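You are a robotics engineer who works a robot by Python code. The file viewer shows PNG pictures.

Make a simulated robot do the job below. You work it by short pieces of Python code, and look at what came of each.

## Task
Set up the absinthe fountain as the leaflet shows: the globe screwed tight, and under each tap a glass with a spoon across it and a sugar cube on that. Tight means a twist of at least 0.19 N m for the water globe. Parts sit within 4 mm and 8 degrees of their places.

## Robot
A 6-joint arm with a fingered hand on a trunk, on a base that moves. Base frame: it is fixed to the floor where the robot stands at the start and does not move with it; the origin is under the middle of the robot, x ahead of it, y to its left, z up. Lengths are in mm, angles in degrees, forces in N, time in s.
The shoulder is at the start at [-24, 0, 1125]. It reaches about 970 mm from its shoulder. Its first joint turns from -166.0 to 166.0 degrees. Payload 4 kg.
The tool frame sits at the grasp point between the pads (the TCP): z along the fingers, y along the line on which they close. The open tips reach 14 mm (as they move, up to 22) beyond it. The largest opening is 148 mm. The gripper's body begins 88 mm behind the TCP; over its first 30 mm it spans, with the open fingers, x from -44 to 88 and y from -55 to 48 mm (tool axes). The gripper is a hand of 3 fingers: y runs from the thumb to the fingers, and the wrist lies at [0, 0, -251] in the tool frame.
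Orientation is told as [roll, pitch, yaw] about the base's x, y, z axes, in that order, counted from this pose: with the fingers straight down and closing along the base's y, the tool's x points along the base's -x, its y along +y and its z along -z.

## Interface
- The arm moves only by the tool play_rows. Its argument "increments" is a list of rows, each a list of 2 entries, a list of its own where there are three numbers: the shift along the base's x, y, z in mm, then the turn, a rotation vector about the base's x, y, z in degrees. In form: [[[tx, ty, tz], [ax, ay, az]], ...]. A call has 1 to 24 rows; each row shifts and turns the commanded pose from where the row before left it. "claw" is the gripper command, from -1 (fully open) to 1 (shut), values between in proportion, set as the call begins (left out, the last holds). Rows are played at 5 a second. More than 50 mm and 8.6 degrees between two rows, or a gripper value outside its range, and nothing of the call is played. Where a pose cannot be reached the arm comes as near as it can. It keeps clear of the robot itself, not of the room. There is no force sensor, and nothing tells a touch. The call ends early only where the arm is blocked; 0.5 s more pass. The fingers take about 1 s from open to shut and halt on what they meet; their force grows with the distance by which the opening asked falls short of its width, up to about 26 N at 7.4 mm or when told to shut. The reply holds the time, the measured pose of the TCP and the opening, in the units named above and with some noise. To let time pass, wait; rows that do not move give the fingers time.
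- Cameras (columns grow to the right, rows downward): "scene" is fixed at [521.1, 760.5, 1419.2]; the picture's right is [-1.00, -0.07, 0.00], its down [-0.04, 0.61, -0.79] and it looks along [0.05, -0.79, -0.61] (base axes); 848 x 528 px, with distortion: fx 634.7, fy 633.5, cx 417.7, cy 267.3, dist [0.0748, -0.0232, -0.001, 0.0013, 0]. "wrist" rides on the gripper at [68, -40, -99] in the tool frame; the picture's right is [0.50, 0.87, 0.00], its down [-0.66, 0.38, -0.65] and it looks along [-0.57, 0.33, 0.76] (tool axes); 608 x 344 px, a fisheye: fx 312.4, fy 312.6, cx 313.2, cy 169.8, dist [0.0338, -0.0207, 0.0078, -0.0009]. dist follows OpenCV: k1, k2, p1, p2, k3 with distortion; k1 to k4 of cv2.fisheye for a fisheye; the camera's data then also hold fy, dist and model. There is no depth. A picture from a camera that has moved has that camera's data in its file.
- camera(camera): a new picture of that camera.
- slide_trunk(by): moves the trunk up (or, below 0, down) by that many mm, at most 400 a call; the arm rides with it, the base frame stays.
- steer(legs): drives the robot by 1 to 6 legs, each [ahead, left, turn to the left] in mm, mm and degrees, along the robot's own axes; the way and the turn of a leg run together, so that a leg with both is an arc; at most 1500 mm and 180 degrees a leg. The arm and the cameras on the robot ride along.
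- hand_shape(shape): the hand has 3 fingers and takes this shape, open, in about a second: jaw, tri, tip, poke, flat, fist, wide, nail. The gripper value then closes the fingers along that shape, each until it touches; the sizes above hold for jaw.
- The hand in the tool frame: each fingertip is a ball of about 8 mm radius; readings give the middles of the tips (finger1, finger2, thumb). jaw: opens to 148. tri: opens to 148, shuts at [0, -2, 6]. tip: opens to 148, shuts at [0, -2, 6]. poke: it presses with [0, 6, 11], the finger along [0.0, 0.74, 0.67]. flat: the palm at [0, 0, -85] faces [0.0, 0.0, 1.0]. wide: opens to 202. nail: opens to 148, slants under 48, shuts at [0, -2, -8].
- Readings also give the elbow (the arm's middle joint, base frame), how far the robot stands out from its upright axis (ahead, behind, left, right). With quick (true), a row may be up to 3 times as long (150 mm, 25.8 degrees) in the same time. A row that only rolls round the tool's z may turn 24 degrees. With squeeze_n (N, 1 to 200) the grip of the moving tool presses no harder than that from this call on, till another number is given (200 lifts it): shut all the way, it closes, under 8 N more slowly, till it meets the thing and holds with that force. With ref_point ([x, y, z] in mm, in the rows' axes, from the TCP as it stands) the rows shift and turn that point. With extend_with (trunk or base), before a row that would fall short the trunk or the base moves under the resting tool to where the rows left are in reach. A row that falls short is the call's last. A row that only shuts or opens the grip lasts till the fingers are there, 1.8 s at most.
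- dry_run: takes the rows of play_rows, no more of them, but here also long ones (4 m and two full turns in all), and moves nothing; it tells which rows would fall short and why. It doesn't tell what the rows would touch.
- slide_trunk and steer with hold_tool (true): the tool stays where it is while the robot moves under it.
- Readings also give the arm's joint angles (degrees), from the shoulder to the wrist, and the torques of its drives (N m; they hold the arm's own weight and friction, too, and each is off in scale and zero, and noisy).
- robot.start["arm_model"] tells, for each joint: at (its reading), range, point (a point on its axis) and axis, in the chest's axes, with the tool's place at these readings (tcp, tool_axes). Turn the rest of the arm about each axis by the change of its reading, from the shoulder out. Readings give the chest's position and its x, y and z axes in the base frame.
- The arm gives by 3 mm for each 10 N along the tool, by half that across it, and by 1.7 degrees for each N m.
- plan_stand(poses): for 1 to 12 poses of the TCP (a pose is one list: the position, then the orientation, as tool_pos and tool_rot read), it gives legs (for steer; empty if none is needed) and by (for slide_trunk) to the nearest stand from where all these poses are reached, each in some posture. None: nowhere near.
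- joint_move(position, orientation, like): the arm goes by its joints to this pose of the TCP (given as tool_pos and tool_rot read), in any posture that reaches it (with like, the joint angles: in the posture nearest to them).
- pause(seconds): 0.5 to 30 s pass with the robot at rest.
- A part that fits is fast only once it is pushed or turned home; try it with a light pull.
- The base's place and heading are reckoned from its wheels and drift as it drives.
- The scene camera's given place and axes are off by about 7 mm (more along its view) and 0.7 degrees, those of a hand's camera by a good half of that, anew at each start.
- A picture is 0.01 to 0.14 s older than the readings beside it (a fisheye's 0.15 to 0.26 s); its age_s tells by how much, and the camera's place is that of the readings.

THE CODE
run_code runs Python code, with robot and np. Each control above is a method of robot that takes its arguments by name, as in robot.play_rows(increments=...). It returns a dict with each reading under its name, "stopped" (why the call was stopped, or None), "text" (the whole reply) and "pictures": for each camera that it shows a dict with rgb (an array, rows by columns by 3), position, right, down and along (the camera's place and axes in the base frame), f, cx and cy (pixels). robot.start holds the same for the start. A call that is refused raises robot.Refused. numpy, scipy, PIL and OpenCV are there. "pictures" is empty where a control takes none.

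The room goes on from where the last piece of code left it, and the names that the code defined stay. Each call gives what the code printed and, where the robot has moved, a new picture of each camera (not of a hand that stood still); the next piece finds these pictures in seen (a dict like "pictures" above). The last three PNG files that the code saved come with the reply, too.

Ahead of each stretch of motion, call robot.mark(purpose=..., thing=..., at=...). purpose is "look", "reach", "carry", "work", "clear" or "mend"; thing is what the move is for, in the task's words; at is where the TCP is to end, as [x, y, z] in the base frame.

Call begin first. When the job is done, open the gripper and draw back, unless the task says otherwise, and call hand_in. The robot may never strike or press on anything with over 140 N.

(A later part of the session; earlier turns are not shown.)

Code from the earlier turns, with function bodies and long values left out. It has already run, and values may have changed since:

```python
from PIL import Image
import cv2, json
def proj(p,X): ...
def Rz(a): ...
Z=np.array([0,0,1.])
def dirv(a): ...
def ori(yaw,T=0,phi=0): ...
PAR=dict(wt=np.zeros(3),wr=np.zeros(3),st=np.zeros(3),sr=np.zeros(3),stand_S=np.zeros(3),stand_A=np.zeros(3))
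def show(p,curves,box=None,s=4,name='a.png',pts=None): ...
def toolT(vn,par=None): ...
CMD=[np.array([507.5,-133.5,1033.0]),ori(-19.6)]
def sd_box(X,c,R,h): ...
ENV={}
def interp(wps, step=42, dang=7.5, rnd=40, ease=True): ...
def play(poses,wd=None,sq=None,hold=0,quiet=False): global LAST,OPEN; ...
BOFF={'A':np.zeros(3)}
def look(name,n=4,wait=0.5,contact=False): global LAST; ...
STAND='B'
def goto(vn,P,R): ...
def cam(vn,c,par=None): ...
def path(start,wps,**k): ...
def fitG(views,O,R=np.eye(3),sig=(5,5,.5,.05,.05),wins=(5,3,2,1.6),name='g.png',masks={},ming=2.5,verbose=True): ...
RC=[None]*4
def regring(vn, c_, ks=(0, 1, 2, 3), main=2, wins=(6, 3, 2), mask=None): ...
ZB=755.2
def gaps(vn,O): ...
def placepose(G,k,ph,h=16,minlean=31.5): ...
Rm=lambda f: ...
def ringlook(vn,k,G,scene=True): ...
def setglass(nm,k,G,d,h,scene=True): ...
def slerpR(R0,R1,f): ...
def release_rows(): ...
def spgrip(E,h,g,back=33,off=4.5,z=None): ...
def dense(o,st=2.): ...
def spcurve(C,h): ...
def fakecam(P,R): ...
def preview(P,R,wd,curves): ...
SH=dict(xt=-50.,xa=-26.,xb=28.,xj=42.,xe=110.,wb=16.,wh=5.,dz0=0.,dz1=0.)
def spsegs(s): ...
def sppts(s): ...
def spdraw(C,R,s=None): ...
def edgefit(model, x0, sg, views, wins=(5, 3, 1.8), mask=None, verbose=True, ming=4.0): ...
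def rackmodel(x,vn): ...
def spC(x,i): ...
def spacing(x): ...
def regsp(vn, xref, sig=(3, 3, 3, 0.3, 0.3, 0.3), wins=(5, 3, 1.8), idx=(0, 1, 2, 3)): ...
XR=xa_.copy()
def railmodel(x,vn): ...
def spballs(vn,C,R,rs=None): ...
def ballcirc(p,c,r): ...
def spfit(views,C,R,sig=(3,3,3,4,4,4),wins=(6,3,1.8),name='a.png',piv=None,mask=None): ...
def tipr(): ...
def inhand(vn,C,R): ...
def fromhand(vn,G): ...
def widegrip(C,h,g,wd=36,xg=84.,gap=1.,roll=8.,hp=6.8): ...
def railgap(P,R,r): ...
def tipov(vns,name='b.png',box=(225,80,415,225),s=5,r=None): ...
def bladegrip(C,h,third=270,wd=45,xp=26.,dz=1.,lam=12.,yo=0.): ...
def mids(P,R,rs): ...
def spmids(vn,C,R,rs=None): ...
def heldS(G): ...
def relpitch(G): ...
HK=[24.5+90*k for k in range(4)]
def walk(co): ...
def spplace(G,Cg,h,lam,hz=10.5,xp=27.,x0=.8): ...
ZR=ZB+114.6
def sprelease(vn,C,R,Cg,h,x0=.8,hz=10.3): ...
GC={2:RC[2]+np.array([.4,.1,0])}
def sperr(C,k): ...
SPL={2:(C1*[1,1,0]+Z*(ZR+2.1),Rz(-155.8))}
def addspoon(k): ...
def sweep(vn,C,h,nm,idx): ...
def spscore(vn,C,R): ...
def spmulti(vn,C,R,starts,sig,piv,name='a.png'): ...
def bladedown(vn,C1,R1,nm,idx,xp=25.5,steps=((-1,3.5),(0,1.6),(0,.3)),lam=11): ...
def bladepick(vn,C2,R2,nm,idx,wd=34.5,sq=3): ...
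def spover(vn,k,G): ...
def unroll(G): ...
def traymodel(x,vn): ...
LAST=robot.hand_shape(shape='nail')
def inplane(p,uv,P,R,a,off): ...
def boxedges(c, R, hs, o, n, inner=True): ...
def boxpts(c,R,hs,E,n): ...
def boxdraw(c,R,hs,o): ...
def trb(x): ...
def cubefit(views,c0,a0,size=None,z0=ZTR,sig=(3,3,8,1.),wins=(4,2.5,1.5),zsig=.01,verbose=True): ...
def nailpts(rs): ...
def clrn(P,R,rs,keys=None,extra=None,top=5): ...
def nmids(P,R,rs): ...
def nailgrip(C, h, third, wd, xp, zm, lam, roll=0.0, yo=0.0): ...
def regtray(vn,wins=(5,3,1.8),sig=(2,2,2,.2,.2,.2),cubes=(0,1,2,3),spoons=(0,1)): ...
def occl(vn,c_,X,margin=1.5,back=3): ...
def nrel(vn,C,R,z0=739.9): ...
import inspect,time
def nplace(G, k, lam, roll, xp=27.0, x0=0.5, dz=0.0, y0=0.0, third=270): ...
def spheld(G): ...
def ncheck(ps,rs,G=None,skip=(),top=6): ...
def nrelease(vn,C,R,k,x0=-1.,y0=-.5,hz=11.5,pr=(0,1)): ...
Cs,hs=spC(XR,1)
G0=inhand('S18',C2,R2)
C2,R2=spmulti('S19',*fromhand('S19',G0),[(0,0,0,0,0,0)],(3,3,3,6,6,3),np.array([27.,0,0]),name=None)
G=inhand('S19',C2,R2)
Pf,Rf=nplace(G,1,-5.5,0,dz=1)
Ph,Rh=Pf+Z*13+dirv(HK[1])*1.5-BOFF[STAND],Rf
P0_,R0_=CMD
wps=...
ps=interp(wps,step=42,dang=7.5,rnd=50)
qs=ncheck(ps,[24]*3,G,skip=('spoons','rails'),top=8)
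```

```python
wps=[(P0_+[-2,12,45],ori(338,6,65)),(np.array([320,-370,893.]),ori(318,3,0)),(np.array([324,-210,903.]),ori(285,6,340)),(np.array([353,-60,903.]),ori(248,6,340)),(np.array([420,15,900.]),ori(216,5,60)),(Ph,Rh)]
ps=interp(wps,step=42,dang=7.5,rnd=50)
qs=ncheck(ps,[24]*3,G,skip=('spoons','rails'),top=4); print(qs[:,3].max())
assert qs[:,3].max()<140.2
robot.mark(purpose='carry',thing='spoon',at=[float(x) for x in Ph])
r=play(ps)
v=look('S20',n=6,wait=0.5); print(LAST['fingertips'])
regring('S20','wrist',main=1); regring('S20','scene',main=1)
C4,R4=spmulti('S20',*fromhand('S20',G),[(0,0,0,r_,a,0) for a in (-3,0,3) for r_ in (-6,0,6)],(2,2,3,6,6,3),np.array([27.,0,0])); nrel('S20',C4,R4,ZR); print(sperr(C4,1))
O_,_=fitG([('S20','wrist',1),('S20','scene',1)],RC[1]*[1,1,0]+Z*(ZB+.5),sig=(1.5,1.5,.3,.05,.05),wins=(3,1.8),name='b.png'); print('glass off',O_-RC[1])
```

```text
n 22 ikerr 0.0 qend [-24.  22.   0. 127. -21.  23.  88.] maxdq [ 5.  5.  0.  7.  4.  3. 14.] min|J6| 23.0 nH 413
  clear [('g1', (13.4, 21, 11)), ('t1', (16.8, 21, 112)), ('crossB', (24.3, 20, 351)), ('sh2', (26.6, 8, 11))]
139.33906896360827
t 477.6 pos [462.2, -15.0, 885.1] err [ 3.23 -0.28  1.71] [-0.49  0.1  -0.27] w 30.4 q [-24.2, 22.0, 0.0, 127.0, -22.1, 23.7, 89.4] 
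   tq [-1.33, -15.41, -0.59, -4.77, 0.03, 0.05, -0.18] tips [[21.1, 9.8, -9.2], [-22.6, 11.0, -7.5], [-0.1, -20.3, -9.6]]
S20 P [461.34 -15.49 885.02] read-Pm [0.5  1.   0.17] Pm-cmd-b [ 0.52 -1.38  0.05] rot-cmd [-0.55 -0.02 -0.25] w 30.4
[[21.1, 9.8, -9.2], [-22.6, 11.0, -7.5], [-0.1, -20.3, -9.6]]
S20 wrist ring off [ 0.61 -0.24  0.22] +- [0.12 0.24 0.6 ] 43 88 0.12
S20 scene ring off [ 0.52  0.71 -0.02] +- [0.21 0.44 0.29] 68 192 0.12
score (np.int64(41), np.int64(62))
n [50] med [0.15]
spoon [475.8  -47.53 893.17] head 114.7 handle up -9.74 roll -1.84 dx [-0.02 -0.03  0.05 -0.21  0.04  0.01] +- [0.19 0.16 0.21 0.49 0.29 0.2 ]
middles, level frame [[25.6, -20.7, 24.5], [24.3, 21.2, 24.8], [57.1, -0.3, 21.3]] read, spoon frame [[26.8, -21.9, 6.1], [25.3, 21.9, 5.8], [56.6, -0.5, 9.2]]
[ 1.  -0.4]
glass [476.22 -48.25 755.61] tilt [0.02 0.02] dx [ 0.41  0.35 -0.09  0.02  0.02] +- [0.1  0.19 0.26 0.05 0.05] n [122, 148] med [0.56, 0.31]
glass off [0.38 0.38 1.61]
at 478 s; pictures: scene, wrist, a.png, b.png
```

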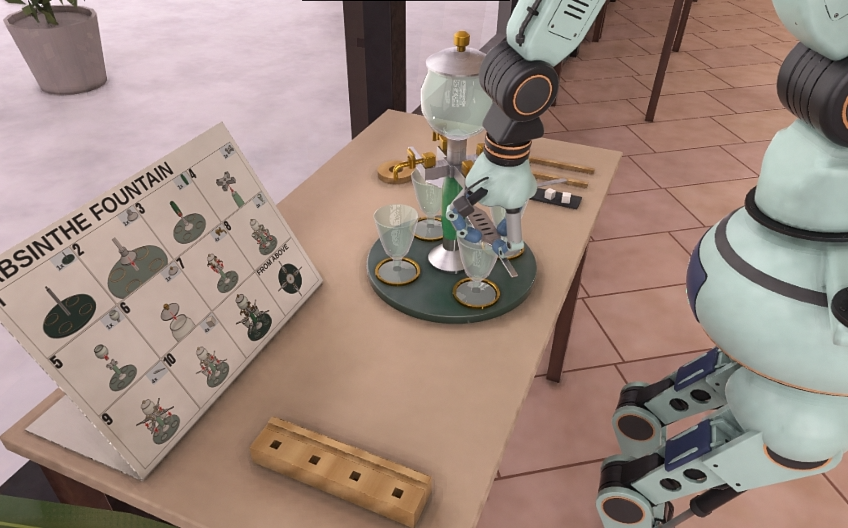

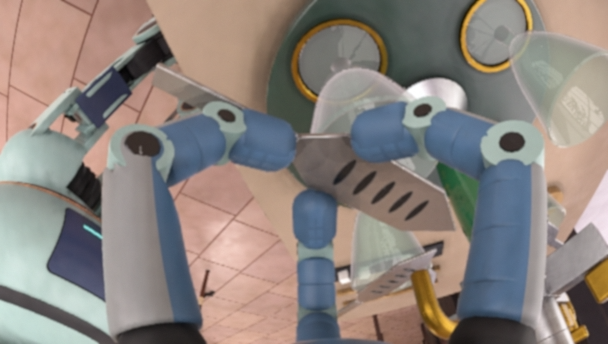

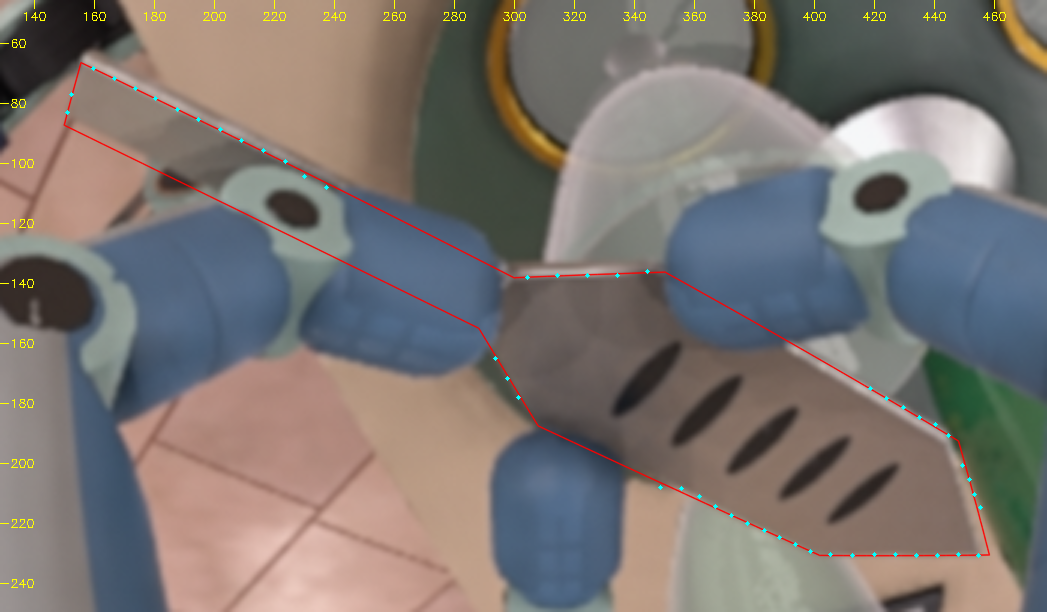

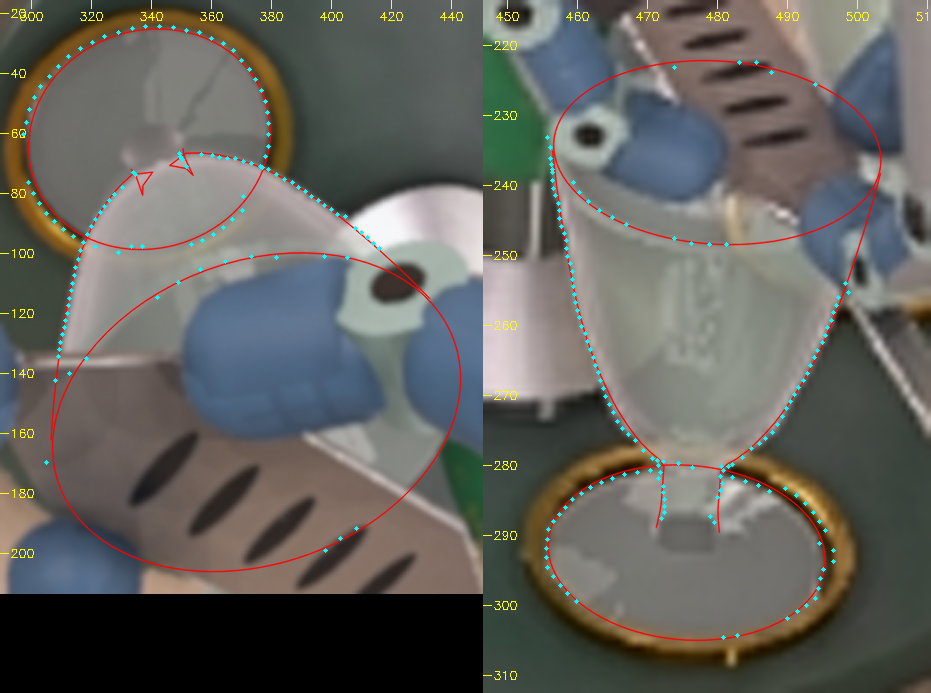

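```python
GC[1]=RC[1]+np.array([.3,.3,0])
Ca,Ra_=fromhand('S20',G); print(sperr(Ca,1),np.degrees(np.arctan2(Ra_[1,0],Ra_[0,0])))
Pr,Rr=nrelease('S20',Ca,Ra_,1,x0=-1.1,y0=-.3,hz=12.2)
robot.mark(purpose='carry',thing='spoon',at=[float(x) for x in Pr])
P0_,R0_=CMD
r=play([(P0_+(Pr-P0_)*np.array([a,a,b]),slerpR(R0_,Rr,a)) for a,b in((.7,.45),(1,.8),(1,1))])
v=look('S21',wait=0.5)
regring('S21','wrist',main=1)
C5,R5=fromhand('S21',G); nrel('S21',C5,R5,ZR); print(sperr(C5,1),sperr(C5+R5@[31.5,0,-2],1),clrn(*toolT('S21'),[24]*3,('t1',)))
show(cam('S21','wrist'),spdraw(C5,R5),box=[130,0,500,344],s=3);
```

```text
[1.7 0.4] 114.36850098478561
shift [  0.42   0.53 -12.51] turn 0.13149901521438778
t 479.1 pos [461.9, -15.1, 872.3] err [ 2.52 -0.91  1.43] [-0.54 -0.03 -0.3 ] w 30.4 q [-24.2, 23.9, 0.0, 126.9, -24.0, 22.0, 91.6] 
   tq [-1.32, -16.08, -0.23, -4.4, -0.08, 0.0, -0.06] tips [[21.1, 9.8, -9.2], [-22.6, 11.0, -7.5], [-0.1, -20.3, -9.6]]
S21 P [461.53 -14.65 872.73] read-Pm [ 0.21 -0.07 -0.44] Pm-cmd-b [ 0.21 -0.94  0.36] rot-cmd [-0.57 -0.06 -0.4 ] w 30.4
S21 wrist ring off [ 0.84 -0.05 -0.61] +- [0.11 0.22 0.52] 43 96 0.14
middles, level frame [[24.9, -21.0, 11.4], [23.3, 20.9, 11.7], [56.3, -0.4, 8.1]] read, spoon frame [[25.9, -22.0, 7.2], [24.2, 21.7, 6.1], [55.5, -0.4, 10.3]]
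[ 2.5 -0.4] [33.1 -0.5] [(5.9, 't1', 108)]
at 480 s; pictures: scene, wrist, a.png
```

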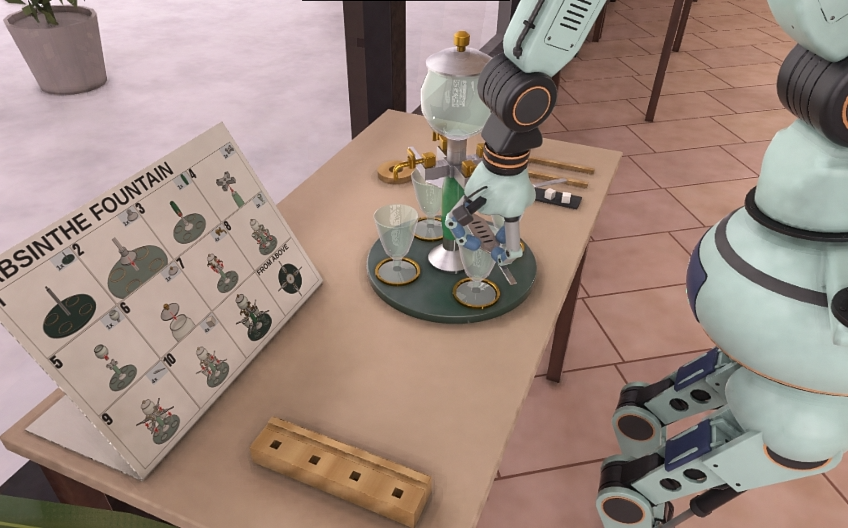

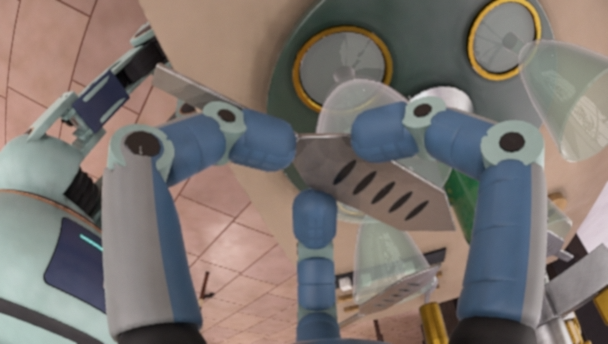

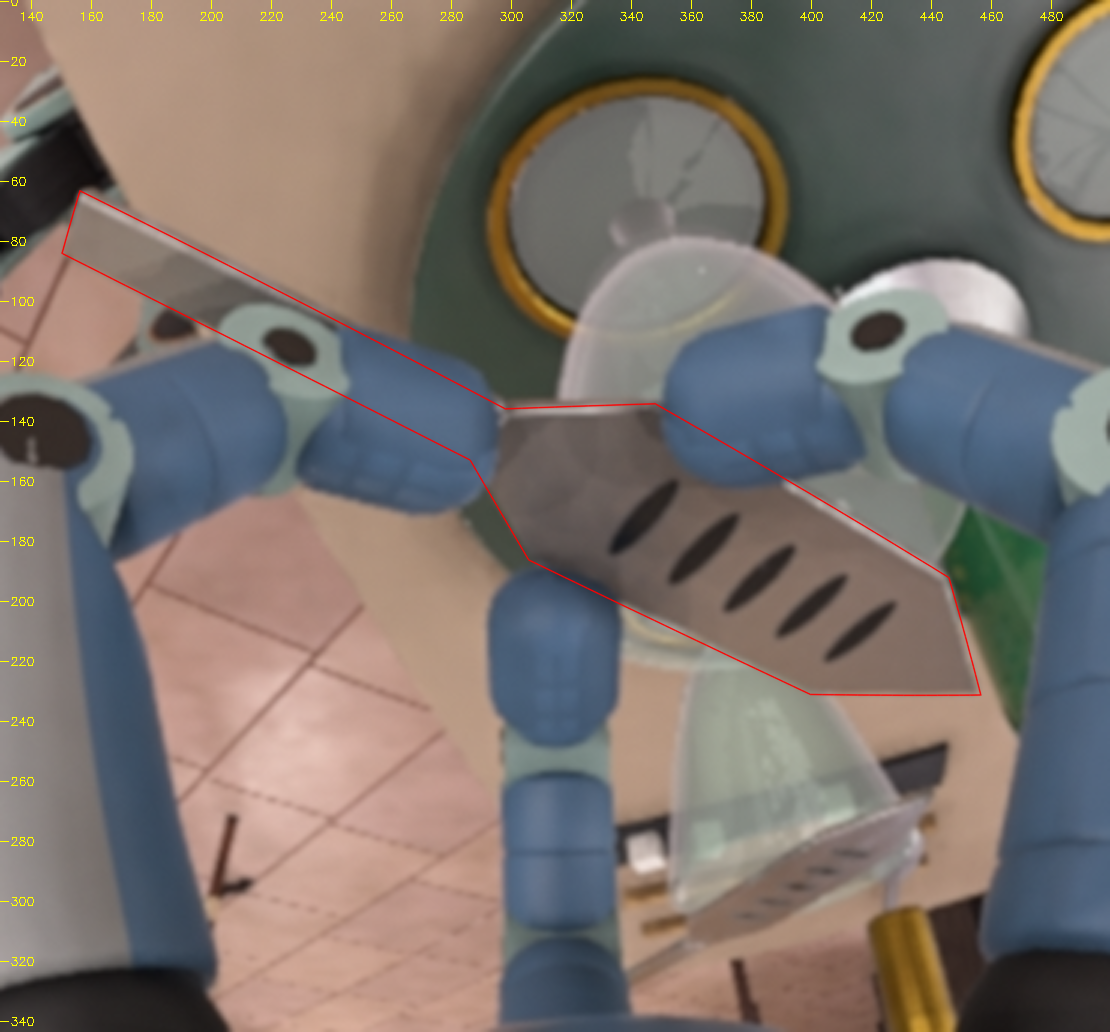

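```python
P0_,R0_=CMD
robot.mark(purpose='clear',thing='spoon',at=[float(x) for x in P0_+Z*22])
r=play([(P0_+Z*z_,R0_) for z_ in (.5,1.,1.5,4,9,15,22)],wd=45)
v=look('S22',wait=0.5)
regring('S22','wrist',main=1)
C6,R6=spmulti('S22',GC[1]*[1,1,0]+Z*(ZR+2.1),Rz(HK[1]),[(a,b,0,0,0,c) for a in (-4,0,4) for b in (-3,0,3) for c in (-3,3)],(4,4,1,2,2,5),np.array([27.,0,0])); print(sperr(C6,1),C6[2]-ZR)
```

```text
t 481.9 pos [463.5, -13.2, 893.9] err [4.12 0.99 1.03] [-0.54 -0.03 -0.3 ] w 47.8 q [-24.5, 20.9, 0.0, 126.7, -21.3, 24.9, 88.9] 
   tq [-0.95, -14.74, -0.23, -4.79, -0.04, 0.04, -0.07] tips [[26.6, 15.5, -8.8], [-27.1, 16.7, -8.0], [-0.4, -30.6, -8.3]]
S22 P [462.08 -13.66 893.89] read-Pm [0.62 0.31 0.06] Pm-cmd-b [ 1.    0.48 -0.83] rot-cmd [-0.53 -0.1  -0.39] w 47.8
S22 wrist ring off [ 0.63 -0.33 -0.49] +- [0.12 0.23 0.57] 46 101 0.14
score (np.int64(63), np.int64(78))
n [73] med [0.21]
spoon [475.37 -46.81 872.28] head 114.84 handle up -0.34 roll -6.23 dx [ 0.04 -0.02  0.03 -0.35 -0.02 -0.01] +- [0.14 0.19 0.26 0.41 0.27 0.19]
[1.7 0.1] 2.484569142633859
at 482 s; pictures: scene, wrist, a.png
```

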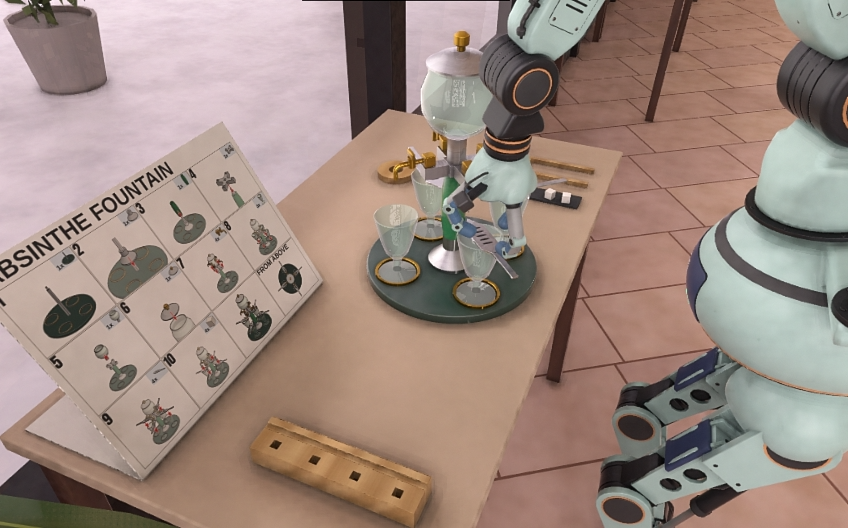

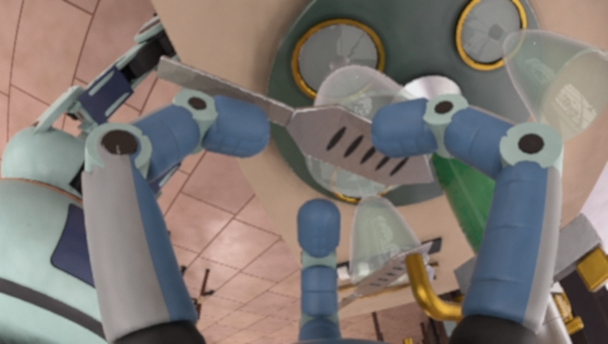

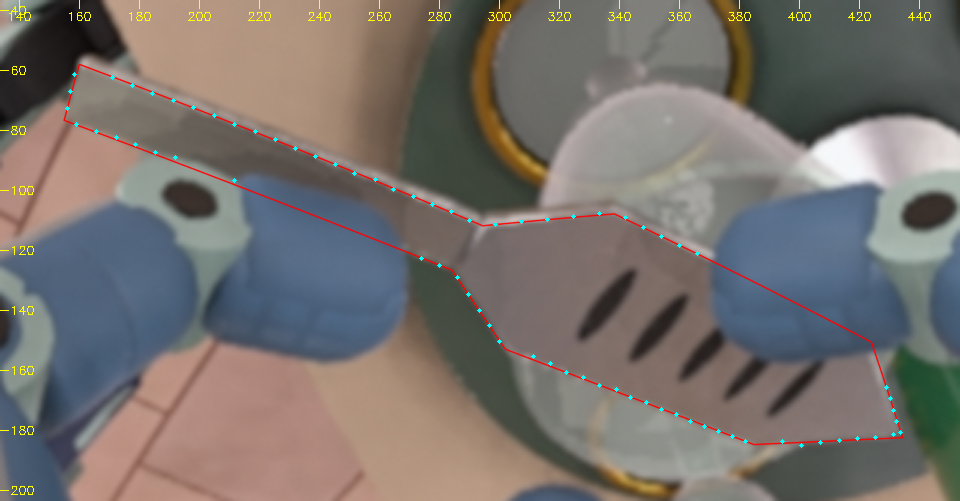

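```python
v=look('S23',n=10,wait=0)
regring('S23','wrist',main=1); regring('S23','scene',main=1)
print(SH)
def sprect(vn,c_,k,name,z=ZR+2.1,xr=(-60,120),yr=(-40,40),s=7):
    p=cam(vn,c_); xs=np.arange(xr[0],xr[1],1/s); ys=np.arange(yr[1],yr[0],-1/s); Xg,Yg=np.meshgrid(xs,ys)
    Pw=GC[k]*[1,1,0]+Z*z+Xg.reshape(-1,1)*dirv(HK[k])+Yg.reshape(-1,1)*dirv(HK[k]+90)
    uv=proj(p,Pw).reshape(*Xg.shape,2).astype(np.float32); im=cv2.remap(p['rgb'],uv[...,0],uv[...,1],cv2.INTER_CUBIC).copy()
    f=lambda x,y:(int(round((x-xr[0])*s)),int(round((yr[1]-y)*s)))
    for x in range(xr[0],xr[1],10): cv2.line(im,f(x,yr[1]),f(x,yr[1]-1.5),(255,255,0),1); cv2.putText(im,str(x),(f(x,0)[0]-10,24),0,.4,(255,255,0),1)
    cv2.line(im,f(0,-30),f(0,30),(255,0,0),1); cv2.line(im,f(xr[0],0),f(xr[1],0),(255,0,0),1); cv2.circle(im,f(0,0),int(35.5*s),(0,255,255),1)
    if name: Image.fromarray(im).save(name)
    return im
a=sprect('S23','wrist',1,None); b=sprect('S23','scene',1,None); Image.fromarray(np.vstack([a,b])).save('a.png')
a=sprect('S15','wrist',3,'b.png')
```

```text
S23 P [462.08 -13.66 893.89] read-Pm [0.62 0.31 0.06] Pm-cmd-b [ 1.    0.48 -0.83] rot-cmd [-0.53 -0.1  -0.39] w 47.8
S23 wrist ring off [ 0.63 -0.33 -0.49] +- [0.12 0.23 0.57] 46 101 0.13
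S23 scene ring off [ 0.51  0.73 -0.02] +- [0.21 0.44 0.29] 68 183 0.12
{'xt': -50.0, 'xa': np.float64(-23.101991148104517), 'xb': np.float64(32.28556802085086), 'xj': np.float64(48.10450464162256), 'xe': np.float64(110.3081623512833), 'wb': np.float64(16.34709789463095), 'wh': np.float64(4.959434519375333), 'dz0': np.float64(0.0008912149164645881), 'dz1': 0.0}
at 482 s; pictures: a.png, b.png
```

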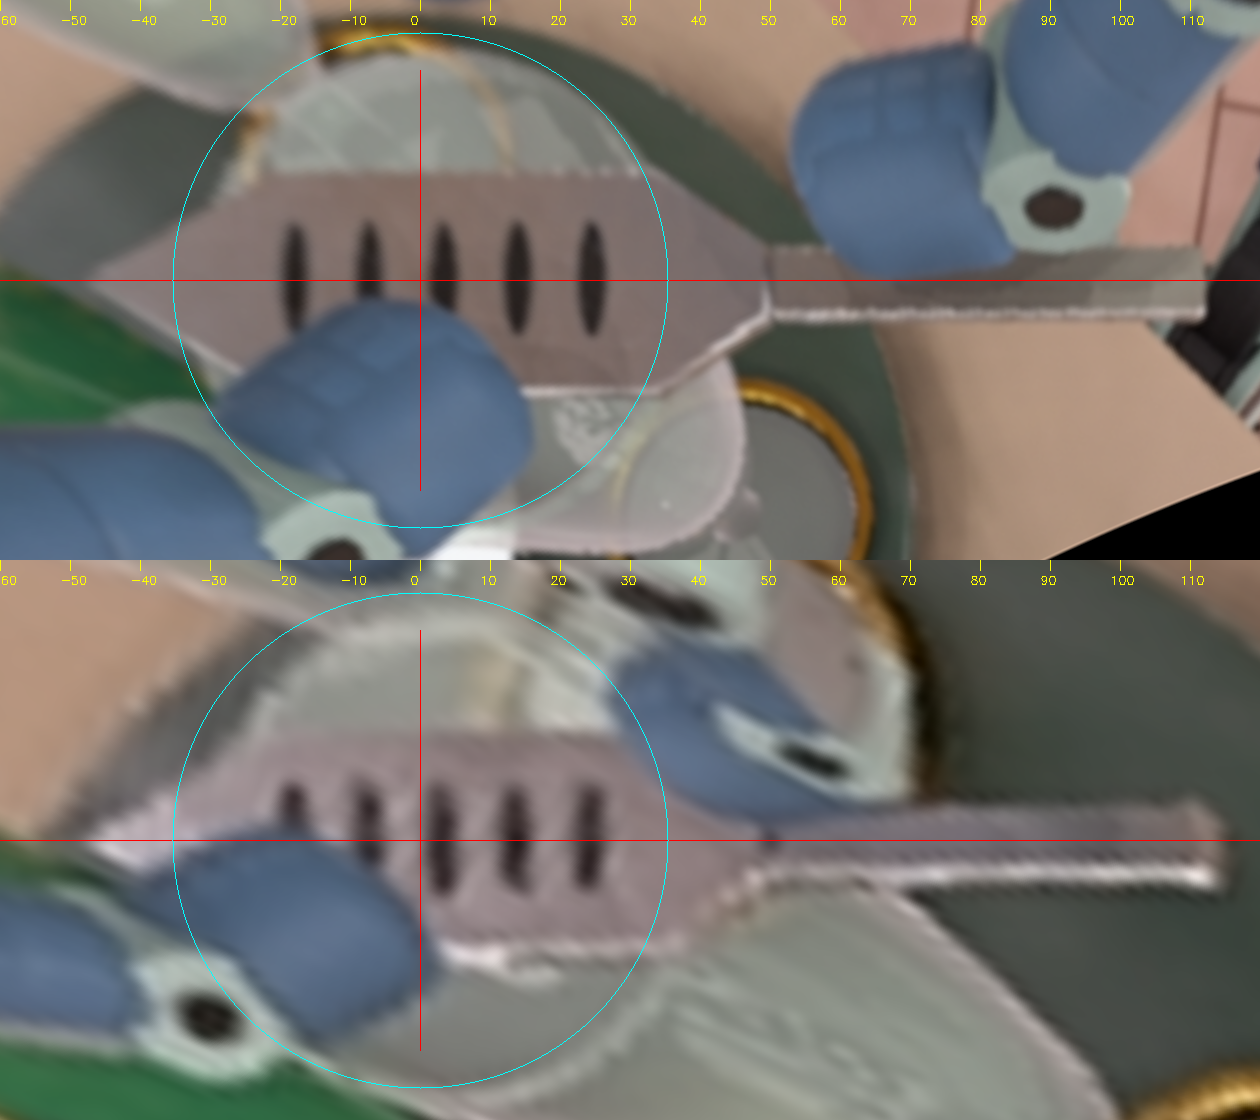

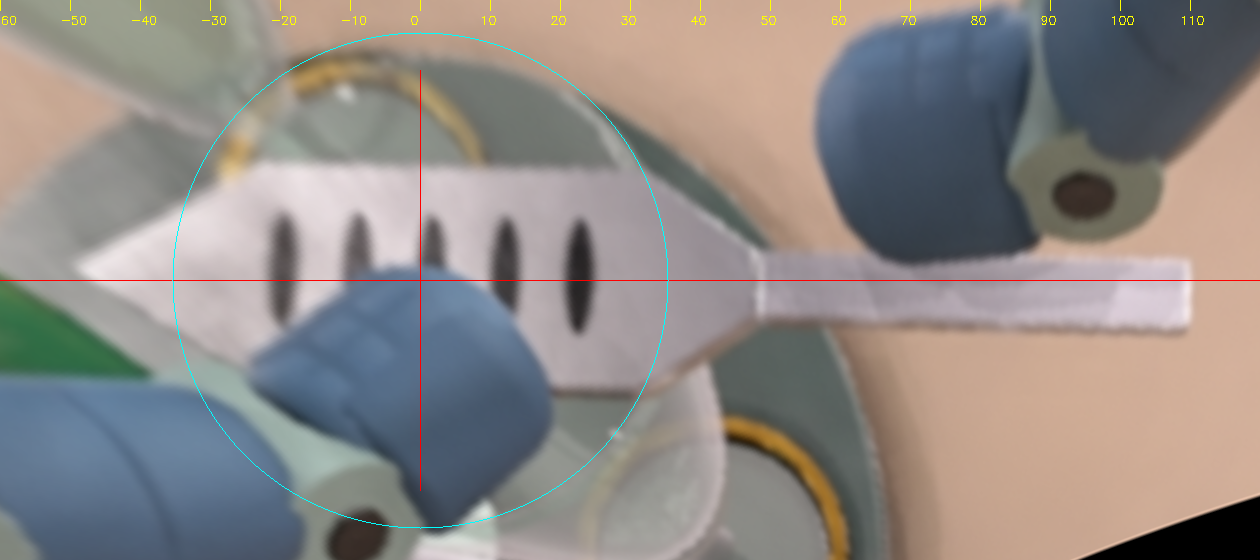

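```python
Pn,Rn=toolT('S23'); h=HK[1]; d=dirv(h)
th=Rn@np.array([-.4,-30.6,-8.3])
def thumbat(x,z=ZR+.2,y=0.): return GC[1]*[1,1,0]+d*x+dirv(h+90)*y+Z*z-th
wps=[goto('S23',thumbat(122,ZR+28),Rn),goto('S23',thumbat(129,ZR+4),Rn),goto('S23',thumbat(124),Rn)]
ps=interp(wps,step=22,rnd=12); SPL[1]=(GC[1]*[1,1,0]+d*1.4+Z*(ZR+2.1),Rz(114.7)); addspoon(1)
ncheck(ps,[30.6]*3); print(np.array([p_[0] for p_ in ps]).round(1))
```

```text
n 5 ikerr 0.2 qend [-32.  24.   0. 130. -28.  20. 103.] maxdq [3. 3. 0. 1. 3. 3. 4.] min|J6| 20.0 nH 324
  clear [('sh1', (4.4, 4, 35)), ('sb1', (20.8, 4, 23)), ('g1', (24.1, 0, 23)), ('t1', (30.6, 0, 108)), ('globe', (61.0, 0, 111)), ('crossB', (66.5, 0, 108))]
[[454.4  -3.8 892.7]
 [445.4  15.1 892.5]
 [437.5  31.7 888.9]
 [434.3  38.7 871.2]
 [436.   35.  864.4]]
at 482 s; pictures: none, as the robot has not moved
```

```python
robot.mark(purpose='mend',thing='spoon',at=[float(x) for x in ps[-1][0]])
r=play(ps)
v=look('S24',n=8,wait=0.5); regring('S24','wrist',main=1); regring('S24','scene',main=1)
nrel('S24',GC[1]*[1,1,0]+Z*ZR,Rz(HK[1]),ZR)
a=sprect('S24','wrist',1,None,xr=(-60,140),s=6); b=sprect('S24','scene',1,None,xr=(-60,140),s=6); Image.fromarray(np.vstack([a,b])).save('a.png')
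```

```text
t 483.6 pos [438.7, 34.6, 865.8] err [ 2.71 -0.38  1.38] [-0.58  0.06 -0.4 ] w 47.8 q [-32.0, 24.1, 0.0, 130.0, -29.2, 20.7, 104.5] 
   tq [-0.71, -15.3, -0.59, -4.31, 0.09, 0.02, -0.14] tips [[26.6, 15.5, -8.8], [-27.1, 16.7, -8.0], [-0.4, -30.6, -8.3]]
S24 P [437.87  34.83 866.08] read-Pm [ 0.68  0.02 -0.01] Pm-cmd-b [-0.17 -0.5   0.09] rot-cmd [-0.54 -0.11 -0.4 ] w 47.8
S24 wrist ring off [ 0.34 -0.8  -0.77] +- [0.13 0.35 0.56] 37 129 0.1
S24 scene ring off [ 0.5   0.74 -0.02] +- [0.21 0.44 0.29] 67 180 0.13
middles, level frame [[78.0, -26.1, 5.0], [76.8, 28.1, 5.2], [123.4, 1.1, 0.2]] read, spoon frame [[77.9, -26.1, 5.8], [76.0, 27.6, 5.3], [123.4, 1.5, 0.5]]
at 484 s; pictures: scene, wrist, a.png
```

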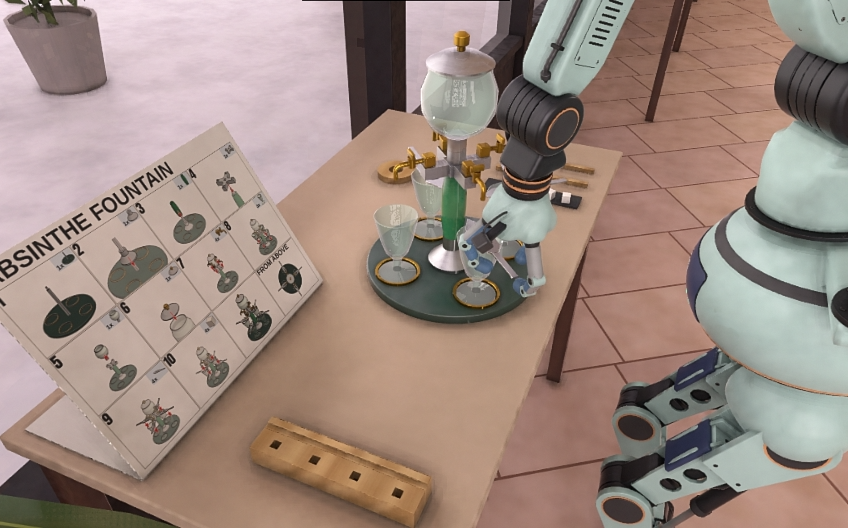

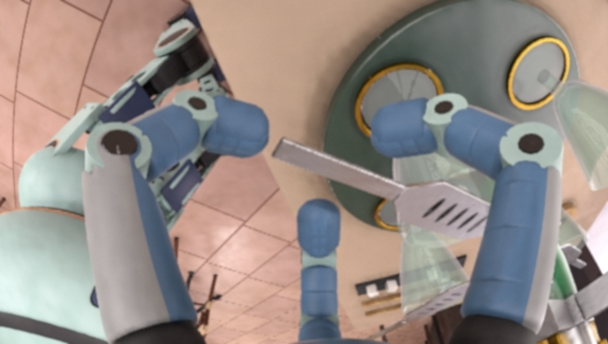

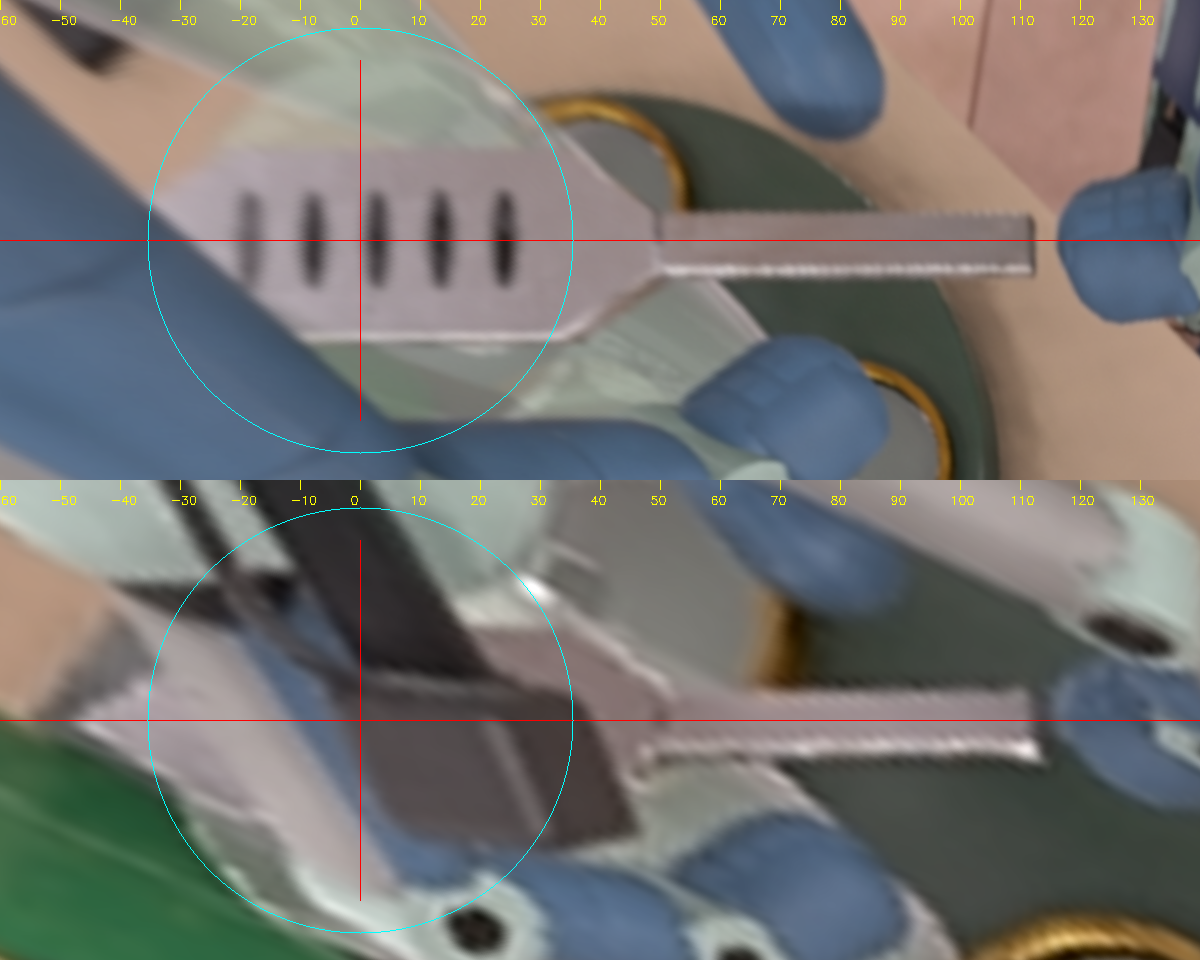

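```python
P0_,R0_=CMD; dv=-d*5.7-dirv(h+90)*.6
robot.mark(purpose='mend',thing='spoon',at=[float(x) for x in P0_+dv])
r=play([(P0_+dv*t,R0_) for t in (.45,.75,.9,1)])
v=look('S25',n=8,wait=0.5); regring('S25','wrist',main=1); regring('S25','scene',main=1)
nrel('S25',GC[1]*[1,1,0]+Z*ZR,Rz(HK[1]),ZR)
a=sprect('S25','wrist',1,None,xr=(-60,140),s=6); b=sprect('S25','scene',1,None,xr=(-60,140),s=6); Image.fromarray(np.vstack([a,b])).save('a.png')
```

```text
t 485.4 pos [441.2, 30.3, 865.4] err [2.3  0.26 0.98] [-0.54 -0.03 -0.3 ] w 47.8 q [-31.2, 24.3, 0.0, 129.6, -28.8, 20.7, 103.3] 
   tq [-1.52, -15.22, -0.24, -4.53, -0.11, 0.04, -0.07] tips [[26.6, 15.5, -8.8], [-27.1, 16.7, -8.0], [-0.4, -30.6, -8.3]]
S25 P [440.66  30.27 865.94] read-Pm [ 0.54  0.12 -0.5 ] Pm-cmd-b [-0.34  0.04 -0.12] rot-cmd [-0.55 -0.07 -0.36] w 47.8
S25 wrist ring off [ 1.05 -0.83 -0.74] +- [0.14 0.36 0.59] 36 124 0.15
S25 scene ring off [ 0.51  0.72 -0.02] +- [0.21 0.44 0.29] 68 179 0.13
middles, level frame [[72.4, -27.4, 4.9], [71.2, 26.8, 5.1], [117.8, -0.2, 0.1]] read, spoon frame [[72.3, -27.4, 5.7], [70.4, 26.3, 5.2], [117.8, 0.2, 0.4]]
at 486 s; pictures: scene, wrist, a.png
```

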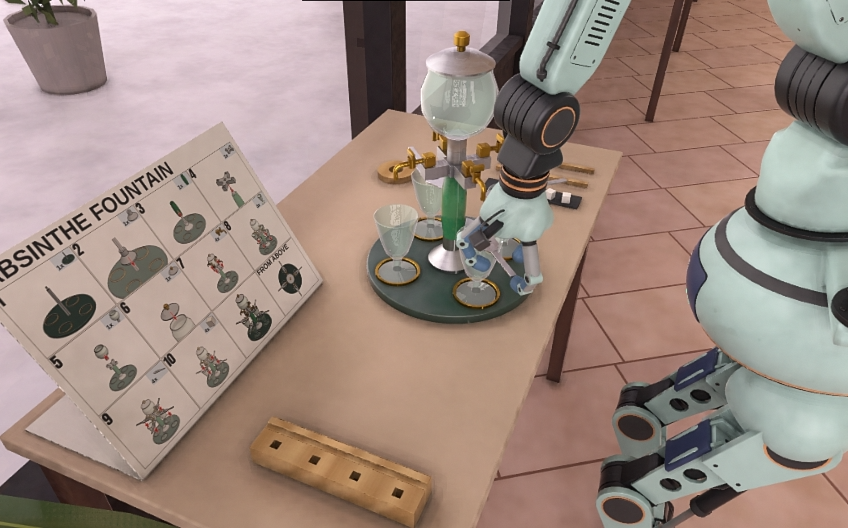

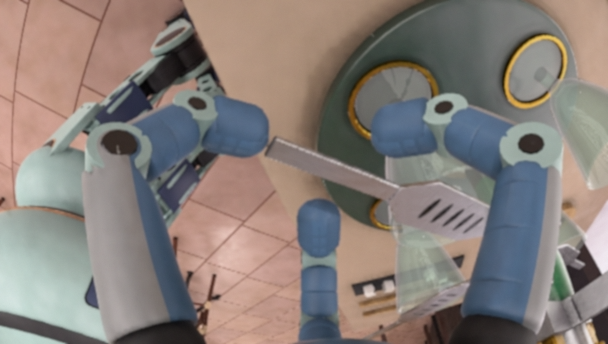

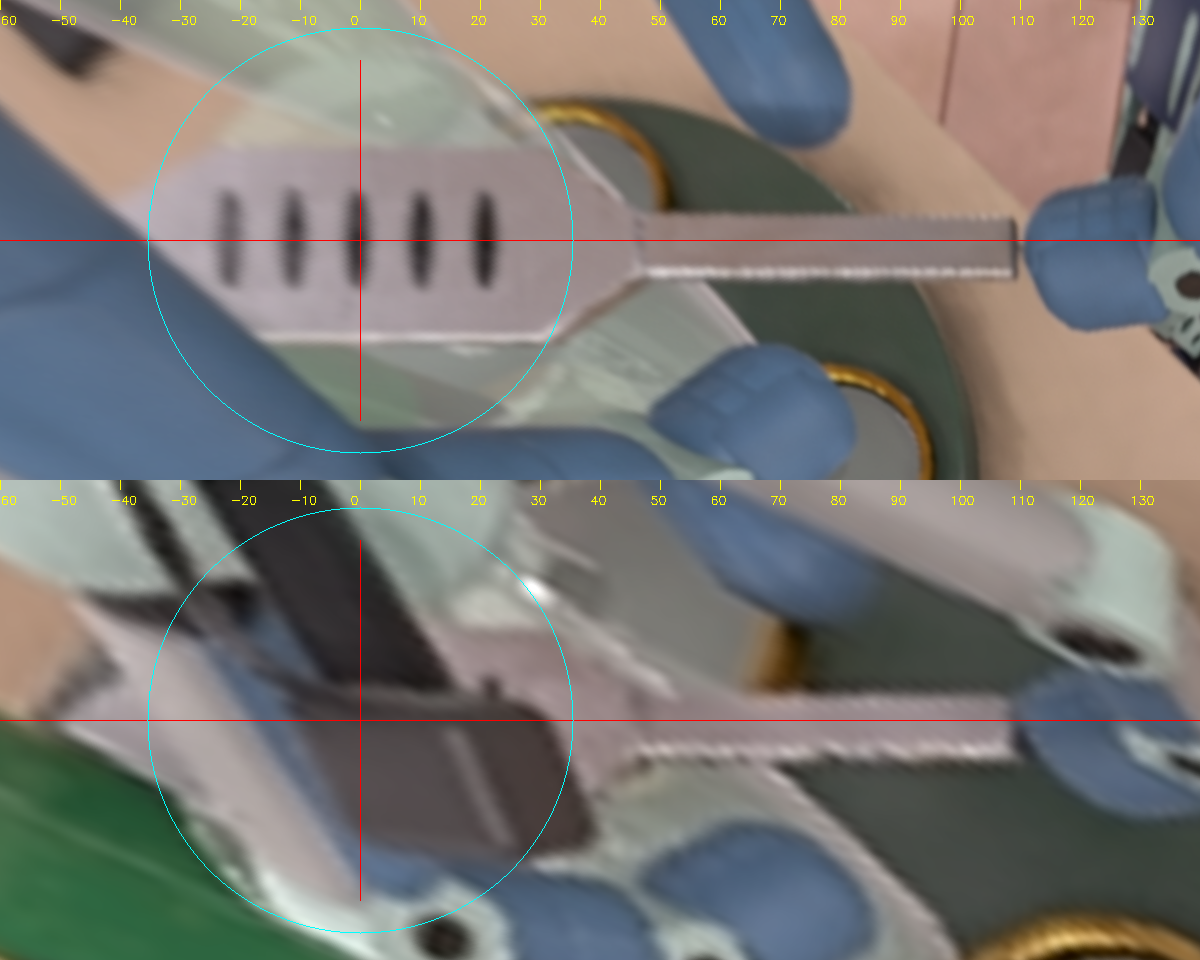

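```python
SPL[1]=(GC[1]*[1,1,0]-d*1.8+Z*(ZR+2.1),Rz(114.4)); addspoon(1)
Cs,hs=spC(XR,0)
ENV['spoons']=(sd_box,Cs+dirv(hs)*30-Z*1,Rz(hs),np.array([80.,16.4,1.2]))
Pg,Rg=nailgrip(Cs,hs,30,44,24,758.3,7,0,yo=0); print(Pg)
Ph=Pg+Z*14-BOFF[STAND]-np.array([-1.3,-1.2,.8]); Rh=Rg
P0_,R0_=CMD
pre=[(P0_+d*3+Z*.5,R0_),(P0_+d*6+Z*10,R0_)]
wps=[(P0_+d*4+Z*38,R0_),(np.array([362,-55,908.]),ori(188,6,340)),(np.array([332,-210,908.]),ori(160,6,340)),(np.array([352,-390,875.]),ori(125,4,30)),(Ph+[-3,10,36],Rh),(Ph,Rh)]
ps=pre+path(pre[-1],wps,step=46,dang=7.8,rnd=45)
qs=ncheck(ps,[30.6]*3,top=8); print(np.c_[np.array([p_[0] for p_ in ps]),qs[1:]].round(0))
```

```text
[ 382.16 -556.18  752.19]
n 19 ikerr 0.3 qend [ 37.  58.   0.  76.  -2.  36. 116.] maxdq [8. 6. 0. 9. 9. 3. 8.] min|J6| 20.0 nH 324
  clear [('sh1', (4.9, 0, 35)), ('rails', (10.8, 18, 23)), ('spoons', (11.7, 18, 23)), ('t1', (14.7, 4, 3)), ('globe', (17.8, 7, 339)), ('t2', (18.3, 7, 3)), ('table', (21.0, 18, 23)), ('sb1', (21.1, 0, 23))]
[[ 438.   33.  865.  -31.   24.    0.  130.  -28.   20.  102.]
 [ 436.   36.  874.  -32.   22.    0.  130.  -26.   22.  101.]
 [ 436.   32.  897.  -32.   19.    0.  130.  -23.   25.   97.]
 [ 410.    2.  904.  -26.   16.    0.  133.  -14.   26.   89.]
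 [ 382.  -32.  907.  -18.   14.    0.  136.   -5.   27.   81.]
 [ 361.  -70.  908.  -10.   13.    0.  138.   -0.   28.   75.]
 [ 351. -112.  908.   -2.   12.    0.  138.   -0.   28.   75.]
 [ 343. -155.  908.    6.   13.    0.  136.    0.   29.   75.]
 [ 336. -198.  907.   12.   15.    0.  134.    1.   30.   75.]
 [ 335. -239.  903.   18.   17.    0.  130.    1.   30.   78.]
 [ 340. -278.  895.   22.   21.    0.  126.    1.   30.   81.]
 [ 344. -318.  888.   25.   24.    0.  121.    0.   31.   86.]
 [ 348. -357.  881.   28.   28.    0.  115.    0.   32.   91.]
 [ 354. -397.  870.   31.   32.    0.  109.   -0.   32.   96.]
 [ 360. -438.  852.   33.   37.    0.  103.   -1.   33.  101.]
 [ 367. -479.  832.   34.   43.    0.   95.   -1.   34.  106.]
 [ 374. -519.  812.   36.   49.    0.   87.   -2.   35.  112.]
 [ 380. -550.  784.   37.   55.    0.   79.   -2.   36.  116.]
 [ 381. -555.  764.   37.   58.    0.   76.   -2.   36.  116.]]
at 486 s; pictures: none, as the robot has not moved
```

```python
wps=[(P0_+d*6+Z*40,R0_),(np.array([357,-45,910.]),ori(190,6,340)),(np.array([326,-210,908.]),ori(160,6,340)),(np.array([350,-390,875.]),ori(125,4,30)),(Ph+[-3,10,36],Rh),(Ph,Rh)]
ps=pre+path(pre[-1],wps,step=46,dang=7.8,rnd=45)
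qs=ncheck(ps,[30.6]*3,top=8); print(qs[:,3].max()); assert qs[:,3].max()<140.5
robot.mark(purpose='reach',thing='spoon',at=[float(x) for x in Ph])
r=play(ps)
v=look('S26',n=8,wait=0.5); print(LAST['fingertips'])
regsp('S26',XR,idx=(0,)); 
C1,R1=spmulti('S26',Cs,Rz(hs),[(0,0,0,0,0,0)],(2,2,1,2,2,2),np.array([27.,0,0]),name=None); nrel('S26',C1,R1,751.6)
p=cam('S26','wrist')
show(p,spdraw(C1,R1),box=[100,0,560,344],s=3,name='a.png')
regring('S26','scene',main=1); sprect('S26','scene',1,'b.png');
```

```text
n 20 ikerr 0.3 qend [ 37.  58.   0.  76.  -2.  36. 116.] maxdq [8. 6. 0. 8. 8. 3. 9.] min|J6| 20.0 nH 324
  clear [('sh1', (4.9, 0, 35)), ('rails', (10.8, 19, 23)), ('spoons', (11.7, 19, 23)), ('t2', (14.7, 7, 3)), ('t1', (17.9, 4, 3)), ('table', (21.0, 19, 23)), ('sb1', (21.1, 0, 23)), ('sh2', (25.2, 10, 35))]
139.05289086487602
t 490.2 pos [383.2, -556.6, 765.2] err [ 1.74 -1.42  1.41] [ 0.3   0.34 -0.36] w 47.8 q [36.5, 58.5, 0.0, 75.0, -2.1, 36.8, 115.9] 
   tq [1.28, -23.83, -0.2, -6.5, -0.1, -0.05, -0.03] tips [[26.6, 15.5, -8.8], [-27.1, 16.7, -8.0], [-0.4, -30.6, -8.3]]
S26 P [ 383.01 -555.9   765.44] read-Pm [ 0.68 -0.11 -0.26] Pm-cmd-b [-0.64 -1.31  0.08] rot-cmd [ 0.09  0.24 -0.37] w 47.8
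[[26.6, 15.5, -8.8], [-27.1, 16.7, -8.0], [-0.4, -30.6, -8.3]]
n [83] med [0.25]
S26 view off [ 0.19 -1.33  0.83  0.14 -0.01  0.18] +- [0.17 0.16 0.22 0.19 0.26 0.12]
score (np.int64(67), np.int64(83))
n [82] med [0.22]
spoon [ 395.63 -518.61  751.49] head -109.75 handle up -0.02 roll -0.24 dx [-0.    0.   -0.01 -0.05  0.01 -0.02] +- [0.18 0.13 0.21 0.5  0.3  0.17]
middles, level frame [[69.2, 0.9, 26.3], [22.7, -26.6, 20.9], [23.5, 27.5, 20.6]] read, spoon frame [[69.1, 0.7, 27.2], [23.5, -27.1, 21.0], [23.1, 27.2, 21.1]]
S26 scene ring off [ 0.48  0.69 -0.01] +- [0.21 0.44 0.29] 68 204 0.12
at 491 s; pictures: scene, wrist, a.png, b.png
```

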